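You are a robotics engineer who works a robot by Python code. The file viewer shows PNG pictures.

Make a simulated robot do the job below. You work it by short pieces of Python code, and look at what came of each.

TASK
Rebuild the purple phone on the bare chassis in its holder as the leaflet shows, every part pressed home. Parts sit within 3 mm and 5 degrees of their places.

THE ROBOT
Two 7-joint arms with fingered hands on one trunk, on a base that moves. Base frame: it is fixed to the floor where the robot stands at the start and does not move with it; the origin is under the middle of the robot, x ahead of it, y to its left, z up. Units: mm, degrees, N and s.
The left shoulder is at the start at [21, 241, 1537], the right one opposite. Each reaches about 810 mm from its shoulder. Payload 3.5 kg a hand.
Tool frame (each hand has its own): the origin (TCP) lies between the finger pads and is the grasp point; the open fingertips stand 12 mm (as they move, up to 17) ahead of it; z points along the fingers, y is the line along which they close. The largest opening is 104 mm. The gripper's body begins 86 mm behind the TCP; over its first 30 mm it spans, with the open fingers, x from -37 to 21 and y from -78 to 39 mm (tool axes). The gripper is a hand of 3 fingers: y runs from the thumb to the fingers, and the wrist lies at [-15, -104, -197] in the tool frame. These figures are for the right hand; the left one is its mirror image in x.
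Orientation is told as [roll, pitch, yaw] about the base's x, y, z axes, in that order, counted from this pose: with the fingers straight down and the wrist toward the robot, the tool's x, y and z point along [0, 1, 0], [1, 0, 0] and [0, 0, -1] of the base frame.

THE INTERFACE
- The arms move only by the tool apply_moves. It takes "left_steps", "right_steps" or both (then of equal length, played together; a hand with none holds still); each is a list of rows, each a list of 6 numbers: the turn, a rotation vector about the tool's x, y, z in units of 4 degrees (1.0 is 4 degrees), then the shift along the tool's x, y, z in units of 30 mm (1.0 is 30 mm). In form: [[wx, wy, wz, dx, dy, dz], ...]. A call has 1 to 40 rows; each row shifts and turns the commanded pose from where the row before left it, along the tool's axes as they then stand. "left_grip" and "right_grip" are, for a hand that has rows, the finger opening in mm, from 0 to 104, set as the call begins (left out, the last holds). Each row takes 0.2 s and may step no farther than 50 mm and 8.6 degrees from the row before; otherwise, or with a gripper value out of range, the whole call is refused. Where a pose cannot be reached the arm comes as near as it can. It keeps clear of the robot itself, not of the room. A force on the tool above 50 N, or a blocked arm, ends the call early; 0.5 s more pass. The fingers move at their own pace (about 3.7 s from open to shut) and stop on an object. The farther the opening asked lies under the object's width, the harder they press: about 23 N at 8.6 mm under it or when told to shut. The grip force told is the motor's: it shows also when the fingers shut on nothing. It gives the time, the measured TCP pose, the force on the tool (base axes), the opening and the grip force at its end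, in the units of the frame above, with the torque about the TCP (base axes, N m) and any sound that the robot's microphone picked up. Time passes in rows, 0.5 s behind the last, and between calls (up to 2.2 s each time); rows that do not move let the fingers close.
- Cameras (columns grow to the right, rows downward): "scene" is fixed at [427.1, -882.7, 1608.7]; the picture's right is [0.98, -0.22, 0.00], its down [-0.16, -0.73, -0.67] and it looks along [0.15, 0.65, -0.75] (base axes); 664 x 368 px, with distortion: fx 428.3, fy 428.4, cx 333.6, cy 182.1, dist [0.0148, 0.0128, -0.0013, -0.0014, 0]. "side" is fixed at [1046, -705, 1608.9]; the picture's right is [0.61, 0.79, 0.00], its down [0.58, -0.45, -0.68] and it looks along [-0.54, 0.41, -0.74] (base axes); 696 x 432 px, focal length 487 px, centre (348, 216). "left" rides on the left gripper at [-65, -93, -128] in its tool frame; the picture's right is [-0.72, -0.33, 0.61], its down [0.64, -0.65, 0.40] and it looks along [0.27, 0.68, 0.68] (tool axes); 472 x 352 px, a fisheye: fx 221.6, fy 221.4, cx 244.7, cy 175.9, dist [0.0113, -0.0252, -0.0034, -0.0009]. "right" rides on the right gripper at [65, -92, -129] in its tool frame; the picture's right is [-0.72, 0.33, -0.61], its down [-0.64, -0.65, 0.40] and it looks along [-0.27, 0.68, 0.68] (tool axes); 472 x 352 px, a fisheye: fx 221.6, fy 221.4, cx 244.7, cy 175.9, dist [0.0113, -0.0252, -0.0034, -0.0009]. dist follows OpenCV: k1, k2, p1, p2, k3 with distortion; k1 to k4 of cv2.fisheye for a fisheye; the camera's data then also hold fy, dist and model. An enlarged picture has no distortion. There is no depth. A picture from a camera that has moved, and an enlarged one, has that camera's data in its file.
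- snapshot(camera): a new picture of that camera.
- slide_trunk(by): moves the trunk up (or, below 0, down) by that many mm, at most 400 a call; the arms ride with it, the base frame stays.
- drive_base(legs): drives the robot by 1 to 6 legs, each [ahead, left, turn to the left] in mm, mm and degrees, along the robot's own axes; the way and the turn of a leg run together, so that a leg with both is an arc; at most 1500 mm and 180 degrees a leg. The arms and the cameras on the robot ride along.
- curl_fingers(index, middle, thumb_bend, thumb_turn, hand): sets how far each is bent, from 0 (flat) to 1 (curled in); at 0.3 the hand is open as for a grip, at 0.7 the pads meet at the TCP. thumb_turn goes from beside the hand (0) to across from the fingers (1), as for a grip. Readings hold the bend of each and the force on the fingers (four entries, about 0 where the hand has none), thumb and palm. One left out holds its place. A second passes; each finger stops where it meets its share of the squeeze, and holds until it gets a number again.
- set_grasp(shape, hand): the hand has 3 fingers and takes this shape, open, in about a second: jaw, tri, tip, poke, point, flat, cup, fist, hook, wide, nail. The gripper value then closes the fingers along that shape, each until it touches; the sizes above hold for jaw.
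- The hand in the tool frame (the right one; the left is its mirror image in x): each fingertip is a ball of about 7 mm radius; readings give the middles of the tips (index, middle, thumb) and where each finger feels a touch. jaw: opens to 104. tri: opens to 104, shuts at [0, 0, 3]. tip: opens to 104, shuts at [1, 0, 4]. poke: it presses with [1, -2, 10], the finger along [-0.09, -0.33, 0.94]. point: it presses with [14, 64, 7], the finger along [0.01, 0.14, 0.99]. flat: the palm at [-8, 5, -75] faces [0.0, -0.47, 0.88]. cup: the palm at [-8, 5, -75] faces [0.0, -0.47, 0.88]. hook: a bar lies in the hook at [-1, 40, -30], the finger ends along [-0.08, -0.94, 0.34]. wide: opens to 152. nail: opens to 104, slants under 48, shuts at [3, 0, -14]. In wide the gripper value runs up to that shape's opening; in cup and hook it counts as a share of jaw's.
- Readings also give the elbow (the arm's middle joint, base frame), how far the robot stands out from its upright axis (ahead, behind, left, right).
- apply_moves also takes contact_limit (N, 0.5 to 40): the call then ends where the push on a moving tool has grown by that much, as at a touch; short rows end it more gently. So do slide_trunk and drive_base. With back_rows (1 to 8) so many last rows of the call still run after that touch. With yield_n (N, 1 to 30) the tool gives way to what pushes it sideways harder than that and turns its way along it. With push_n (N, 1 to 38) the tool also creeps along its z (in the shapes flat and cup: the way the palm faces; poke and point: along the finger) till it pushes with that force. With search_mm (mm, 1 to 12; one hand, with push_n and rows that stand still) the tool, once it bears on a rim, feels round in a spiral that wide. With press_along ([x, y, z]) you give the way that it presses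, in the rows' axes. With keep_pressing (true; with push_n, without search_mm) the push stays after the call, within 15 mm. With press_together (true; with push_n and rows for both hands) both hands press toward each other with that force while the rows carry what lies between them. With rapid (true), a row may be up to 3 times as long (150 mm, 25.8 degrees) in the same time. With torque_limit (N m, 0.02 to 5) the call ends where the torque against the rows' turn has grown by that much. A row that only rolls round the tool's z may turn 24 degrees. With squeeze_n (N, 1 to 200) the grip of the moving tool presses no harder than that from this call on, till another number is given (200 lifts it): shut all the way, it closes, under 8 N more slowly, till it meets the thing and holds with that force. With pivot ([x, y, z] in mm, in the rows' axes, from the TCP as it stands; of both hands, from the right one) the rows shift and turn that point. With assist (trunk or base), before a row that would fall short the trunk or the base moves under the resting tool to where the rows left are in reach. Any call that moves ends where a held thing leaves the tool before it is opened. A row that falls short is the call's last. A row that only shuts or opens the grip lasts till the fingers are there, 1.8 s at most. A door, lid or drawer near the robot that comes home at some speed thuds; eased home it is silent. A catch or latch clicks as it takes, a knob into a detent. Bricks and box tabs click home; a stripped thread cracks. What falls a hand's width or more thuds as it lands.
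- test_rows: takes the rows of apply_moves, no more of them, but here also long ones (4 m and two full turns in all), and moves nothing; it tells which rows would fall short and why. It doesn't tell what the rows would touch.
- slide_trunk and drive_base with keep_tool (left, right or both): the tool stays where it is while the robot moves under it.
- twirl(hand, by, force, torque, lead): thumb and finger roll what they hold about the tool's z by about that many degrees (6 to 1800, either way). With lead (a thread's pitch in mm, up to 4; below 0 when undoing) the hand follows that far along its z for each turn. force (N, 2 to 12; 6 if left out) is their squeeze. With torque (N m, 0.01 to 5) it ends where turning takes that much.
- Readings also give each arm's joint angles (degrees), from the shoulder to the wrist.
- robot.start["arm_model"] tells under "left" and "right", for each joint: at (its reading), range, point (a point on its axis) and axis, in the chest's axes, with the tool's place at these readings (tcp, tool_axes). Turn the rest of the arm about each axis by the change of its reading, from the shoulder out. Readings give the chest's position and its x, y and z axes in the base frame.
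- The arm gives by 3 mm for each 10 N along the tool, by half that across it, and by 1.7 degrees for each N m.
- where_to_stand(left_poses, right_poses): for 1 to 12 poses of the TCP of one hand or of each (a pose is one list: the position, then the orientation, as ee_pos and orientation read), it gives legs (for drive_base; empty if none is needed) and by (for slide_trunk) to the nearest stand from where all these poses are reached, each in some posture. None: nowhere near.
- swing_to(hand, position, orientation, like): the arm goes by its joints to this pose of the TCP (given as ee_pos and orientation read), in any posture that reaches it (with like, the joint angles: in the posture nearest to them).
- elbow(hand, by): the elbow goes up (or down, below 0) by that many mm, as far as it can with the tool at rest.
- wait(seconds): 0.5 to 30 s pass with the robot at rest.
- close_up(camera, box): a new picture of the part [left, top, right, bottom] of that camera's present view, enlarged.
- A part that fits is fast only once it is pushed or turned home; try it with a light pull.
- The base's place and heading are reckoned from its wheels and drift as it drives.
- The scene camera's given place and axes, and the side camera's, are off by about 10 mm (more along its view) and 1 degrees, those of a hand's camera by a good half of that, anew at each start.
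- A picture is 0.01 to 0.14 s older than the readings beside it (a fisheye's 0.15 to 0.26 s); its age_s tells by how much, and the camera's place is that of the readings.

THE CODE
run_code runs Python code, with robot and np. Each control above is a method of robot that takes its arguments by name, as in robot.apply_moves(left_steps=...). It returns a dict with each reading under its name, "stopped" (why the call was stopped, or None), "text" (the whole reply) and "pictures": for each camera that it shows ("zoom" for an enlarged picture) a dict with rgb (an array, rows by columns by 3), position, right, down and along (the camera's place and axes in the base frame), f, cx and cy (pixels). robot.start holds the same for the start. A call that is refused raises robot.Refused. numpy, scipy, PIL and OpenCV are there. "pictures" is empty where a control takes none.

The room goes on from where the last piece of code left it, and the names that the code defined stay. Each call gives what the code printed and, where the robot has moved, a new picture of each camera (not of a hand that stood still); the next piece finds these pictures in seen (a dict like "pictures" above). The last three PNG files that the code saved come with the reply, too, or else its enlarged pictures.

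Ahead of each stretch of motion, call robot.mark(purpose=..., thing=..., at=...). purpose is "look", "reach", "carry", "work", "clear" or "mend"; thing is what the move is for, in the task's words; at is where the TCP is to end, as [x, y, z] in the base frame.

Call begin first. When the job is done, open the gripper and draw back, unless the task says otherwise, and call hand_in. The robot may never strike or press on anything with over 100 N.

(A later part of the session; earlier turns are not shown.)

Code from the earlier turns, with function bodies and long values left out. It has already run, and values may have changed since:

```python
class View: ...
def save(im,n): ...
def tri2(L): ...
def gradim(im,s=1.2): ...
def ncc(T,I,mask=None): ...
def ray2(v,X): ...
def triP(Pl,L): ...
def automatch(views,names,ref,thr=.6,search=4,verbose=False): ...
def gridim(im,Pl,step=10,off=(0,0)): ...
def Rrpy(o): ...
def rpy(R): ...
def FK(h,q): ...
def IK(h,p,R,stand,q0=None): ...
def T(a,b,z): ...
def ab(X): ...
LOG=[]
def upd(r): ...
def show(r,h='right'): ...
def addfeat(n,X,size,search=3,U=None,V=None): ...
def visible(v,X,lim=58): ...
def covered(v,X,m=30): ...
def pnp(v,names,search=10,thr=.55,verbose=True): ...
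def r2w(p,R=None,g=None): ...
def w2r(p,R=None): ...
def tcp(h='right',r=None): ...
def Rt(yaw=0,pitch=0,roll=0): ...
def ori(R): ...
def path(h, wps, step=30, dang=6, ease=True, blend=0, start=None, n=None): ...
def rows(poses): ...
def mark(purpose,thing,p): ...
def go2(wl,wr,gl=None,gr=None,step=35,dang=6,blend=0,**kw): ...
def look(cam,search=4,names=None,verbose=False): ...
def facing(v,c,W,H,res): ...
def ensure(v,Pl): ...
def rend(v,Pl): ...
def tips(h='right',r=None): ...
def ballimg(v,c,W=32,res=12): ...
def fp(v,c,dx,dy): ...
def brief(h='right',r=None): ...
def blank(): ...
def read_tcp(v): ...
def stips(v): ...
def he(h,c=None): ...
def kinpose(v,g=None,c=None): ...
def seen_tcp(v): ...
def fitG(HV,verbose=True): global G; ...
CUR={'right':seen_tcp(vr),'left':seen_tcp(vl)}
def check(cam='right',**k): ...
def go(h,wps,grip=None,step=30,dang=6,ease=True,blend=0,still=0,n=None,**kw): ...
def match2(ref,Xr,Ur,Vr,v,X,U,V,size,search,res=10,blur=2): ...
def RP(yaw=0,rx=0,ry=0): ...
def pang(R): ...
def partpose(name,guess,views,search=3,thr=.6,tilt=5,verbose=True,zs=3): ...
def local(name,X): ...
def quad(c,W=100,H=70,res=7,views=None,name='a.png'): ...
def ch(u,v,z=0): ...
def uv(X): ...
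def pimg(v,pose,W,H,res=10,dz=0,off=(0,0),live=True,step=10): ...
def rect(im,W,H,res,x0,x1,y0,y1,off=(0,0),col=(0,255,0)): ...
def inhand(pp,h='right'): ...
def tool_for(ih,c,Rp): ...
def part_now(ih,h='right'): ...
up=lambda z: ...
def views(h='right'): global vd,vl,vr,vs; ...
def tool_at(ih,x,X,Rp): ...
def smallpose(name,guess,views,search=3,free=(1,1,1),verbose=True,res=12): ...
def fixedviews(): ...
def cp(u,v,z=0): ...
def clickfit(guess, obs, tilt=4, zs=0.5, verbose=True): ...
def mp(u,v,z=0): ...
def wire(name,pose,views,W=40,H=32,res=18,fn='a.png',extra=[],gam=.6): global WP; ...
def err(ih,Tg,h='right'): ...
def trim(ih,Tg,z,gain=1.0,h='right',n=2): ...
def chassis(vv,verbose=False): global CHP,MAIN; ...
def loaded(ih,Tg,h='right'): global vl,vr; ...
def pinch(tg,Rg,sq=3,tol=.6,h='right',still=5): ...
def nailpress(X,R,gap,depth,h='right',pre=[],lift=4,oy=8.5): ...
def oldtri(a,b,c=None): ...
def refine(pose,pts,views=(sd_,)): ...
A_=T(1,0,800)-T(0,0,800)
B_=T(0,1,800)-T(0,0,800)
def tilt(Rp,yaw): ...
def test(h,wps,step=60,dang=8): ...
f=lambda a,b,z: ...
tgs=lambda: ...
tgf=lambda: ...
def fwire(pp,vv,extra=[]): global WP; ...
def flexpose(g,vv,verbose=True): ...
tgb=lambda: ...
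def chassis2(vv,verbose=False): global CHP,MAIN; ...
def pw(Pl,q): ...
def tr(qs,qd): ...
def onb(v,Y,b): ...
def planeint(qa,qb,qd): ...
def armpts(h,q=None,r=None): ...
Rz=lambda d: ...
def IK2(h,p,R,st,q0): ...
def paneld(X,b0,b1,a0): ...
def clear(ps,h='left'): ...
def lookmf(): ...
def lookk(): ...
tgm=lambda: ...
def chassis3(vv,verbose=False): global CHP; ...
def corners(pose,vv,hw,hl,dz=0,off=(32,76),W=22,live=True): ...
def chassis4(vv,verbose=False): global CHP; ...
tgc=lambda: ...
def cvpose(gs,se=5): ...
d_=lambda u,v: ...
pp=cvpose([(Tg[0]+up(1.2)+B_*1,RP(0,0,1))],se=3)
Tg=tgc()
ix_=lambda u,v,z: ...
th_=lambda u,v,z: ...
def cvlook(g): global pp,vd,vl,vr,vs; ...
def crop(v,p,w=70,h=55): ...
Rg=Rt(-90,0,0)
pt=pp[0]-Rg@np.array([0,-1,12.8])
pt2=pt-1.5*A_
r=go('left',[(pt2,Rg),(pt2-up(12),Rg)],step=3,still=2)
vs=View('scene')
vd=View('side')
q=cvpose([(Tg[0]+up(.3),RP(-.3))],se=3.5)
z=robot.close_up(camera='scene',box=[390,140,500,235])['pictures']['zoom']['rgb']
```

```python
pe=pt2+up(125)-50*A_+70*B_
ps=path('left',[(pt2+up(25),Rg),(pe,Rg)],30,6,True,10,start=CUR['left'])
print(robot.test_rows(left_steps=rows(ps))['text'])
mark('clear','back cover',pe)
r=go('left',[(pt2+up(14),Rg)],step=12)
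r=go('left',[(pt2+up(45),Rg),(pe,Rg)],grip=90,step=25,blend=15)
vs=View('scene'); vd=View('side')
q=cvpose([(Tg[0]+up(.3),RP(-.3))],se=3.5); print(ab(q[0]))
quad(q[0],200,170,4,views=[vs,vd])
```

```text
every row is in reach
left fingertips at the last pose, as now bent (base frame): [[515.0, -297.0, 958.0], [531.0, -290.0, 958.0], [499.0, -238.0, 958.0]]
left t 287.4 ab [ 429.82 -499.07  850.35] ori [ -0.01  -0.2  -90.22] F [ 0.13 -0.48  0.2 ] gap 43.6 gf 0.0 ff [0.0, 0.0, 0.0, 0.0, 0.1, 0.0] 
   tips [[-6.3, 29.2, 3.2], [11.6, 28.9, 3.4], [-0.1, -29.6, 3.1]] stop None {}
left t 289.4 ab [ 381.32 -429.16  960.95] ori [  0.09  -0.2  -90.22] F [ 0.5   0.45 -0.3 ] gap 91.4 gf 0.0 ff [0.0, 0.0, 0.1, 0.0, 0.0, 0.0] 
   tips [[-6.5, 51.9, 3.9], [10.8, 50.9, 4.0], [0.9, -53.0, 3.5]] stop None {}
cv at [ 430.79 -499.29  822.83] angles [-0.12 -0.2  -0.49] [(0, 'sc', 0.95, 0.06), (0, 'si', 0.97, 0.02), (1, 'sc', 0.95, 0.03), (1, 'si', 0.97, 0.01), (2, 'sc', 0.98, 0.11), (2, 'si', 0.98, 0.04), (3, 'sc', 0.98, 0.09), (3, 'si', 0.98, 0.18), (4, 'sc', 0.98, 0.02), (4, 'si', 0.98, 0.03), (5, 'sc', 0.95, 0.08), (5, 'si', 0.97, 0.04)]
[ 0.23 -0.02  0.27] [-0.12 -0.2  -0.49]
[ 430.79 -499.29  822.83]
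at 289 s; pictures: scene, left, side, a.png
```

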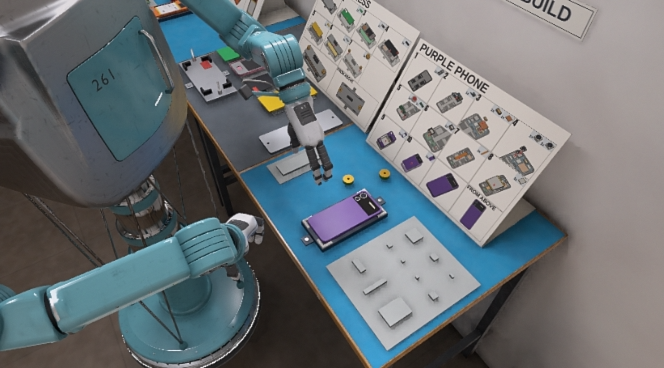

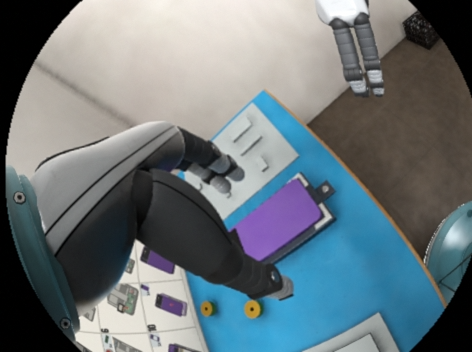

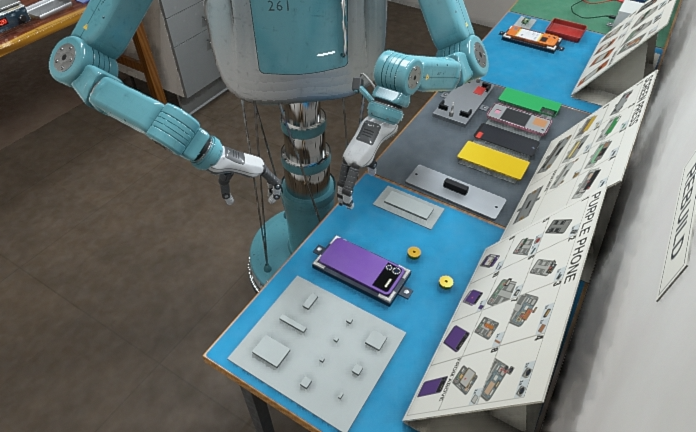

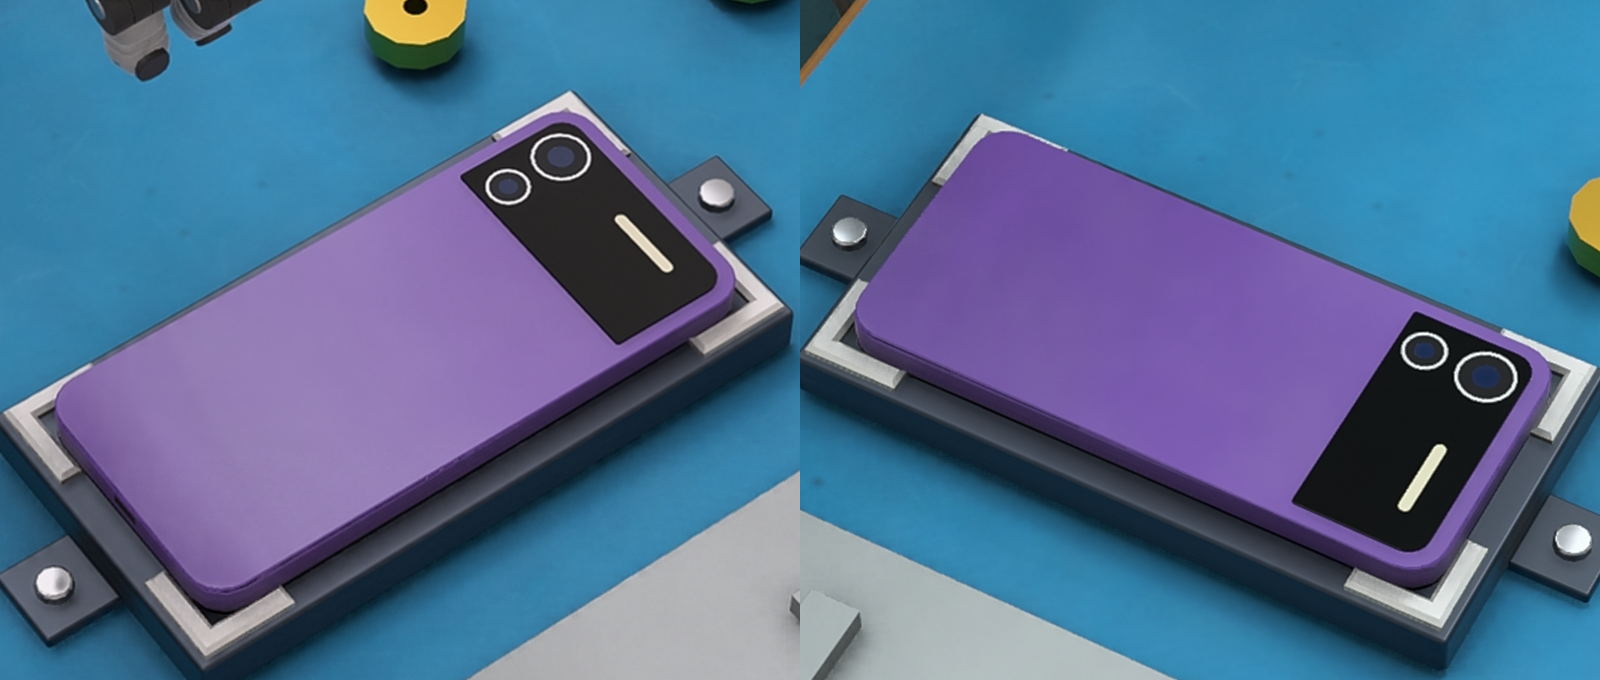

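```python
import cv2
for c,nm in(('scene','a.png'),('side','b.png')):
    a=robot.start['pictures'][c]['rgb']; b=robot.snapshot(camera=c)['pictures'][c]['rgb']
    save(cv2.resize(np.vstack([a,b]),None,fx=1.6,fy=1.6,interpolation=cv2.INTER_CUBIC),nm)
print([(l['time_s'],l['heard']) for l in LOG if l.get('heard')])
print([(l['time_s'],l['stopped']) for l in LOG if l.get('stopped')])
print(max(max(np.linalg.norm(l.get('left_force',[0])),np.linalg.norm(l.get('right_force',[0]))) for l in LOG))
```

```text
[(46.7, 'snap'), (59.5, 'snap'), (76.1, 'snap'), (86.3, 'snap'), (103.0, 'snap'), (117.6, 'snap'), (153.5, 'snap'), (180.9, 'snap'), (199.2, 'snap'), (220.0, 'snap'), (260.2, 'snap'), (286.0, 'snap')]
[(20.5, 'stopped in row 4 (right hand): the held thing left the tool; the commanded pose is now the measured one'), (27.6, 'stopped in row 4 (right hand): the held thing left the tool; the commanded pose is now the measured one'), (127.4, 'stopped in row 4 (right hand): the held thing left the tool; the commanded pose is now the measured one'), (132.5, 'stopped in row 4 (right hand): the held thing left the tool; the commanded pose is now the measured one')]
19.19635382045247
at 289 s; pictures: a.png, b.png
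```

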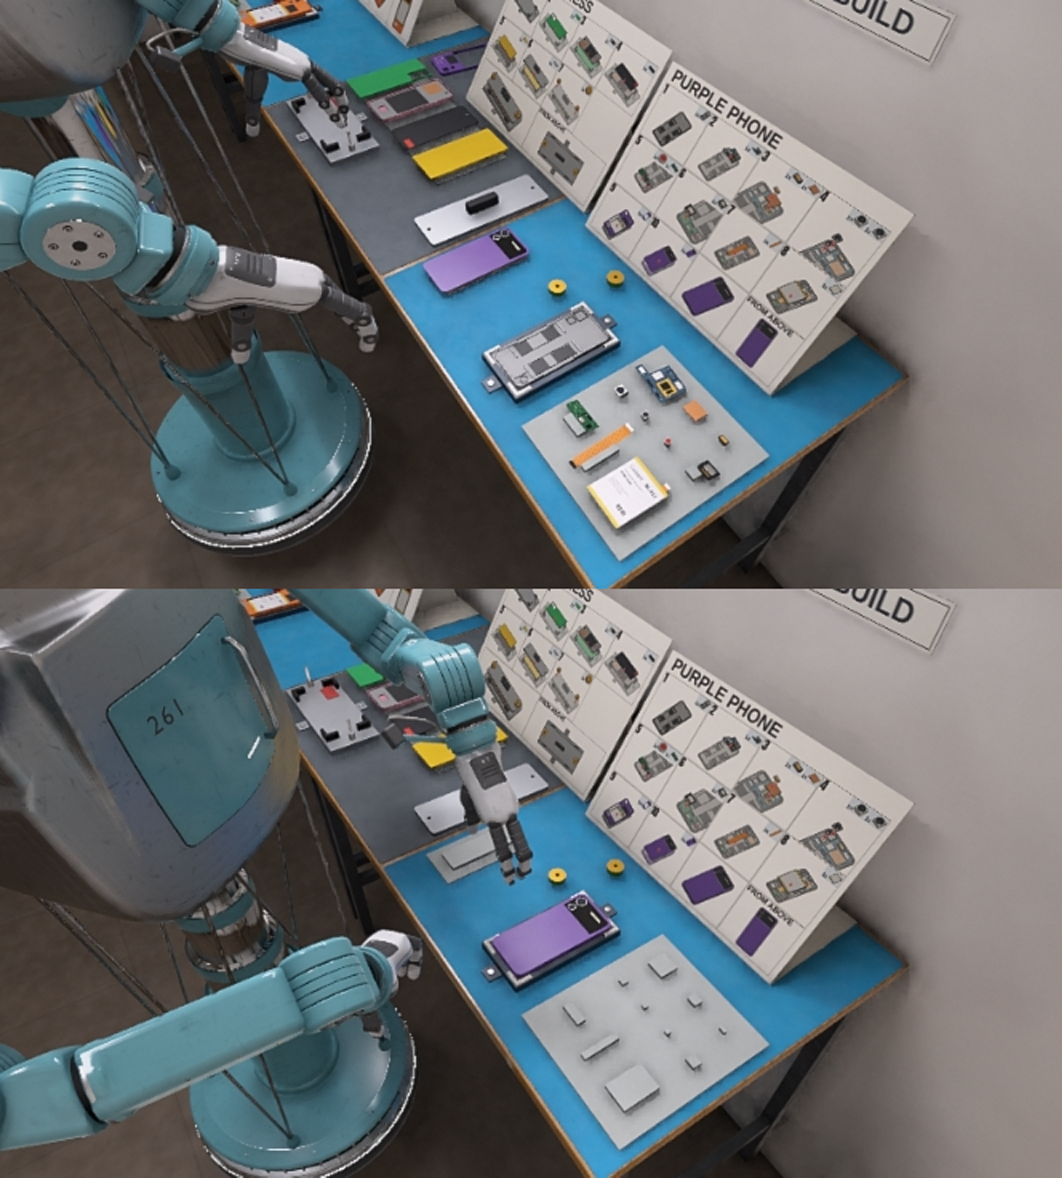

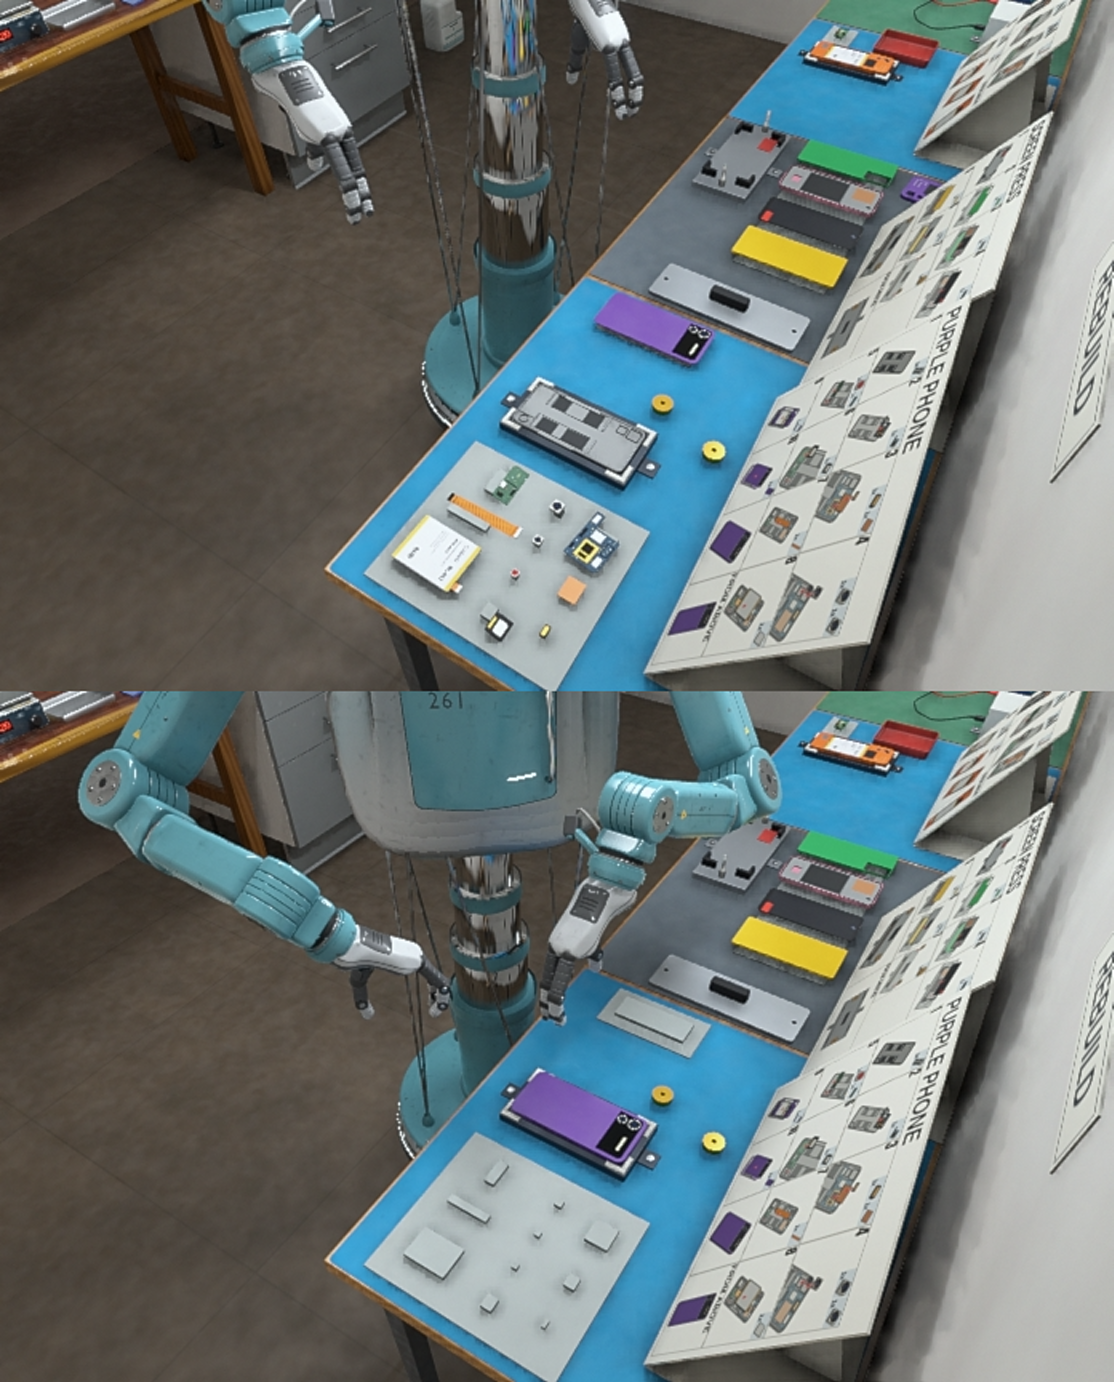

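Request:
hand_in()

```text
Handed in.
```

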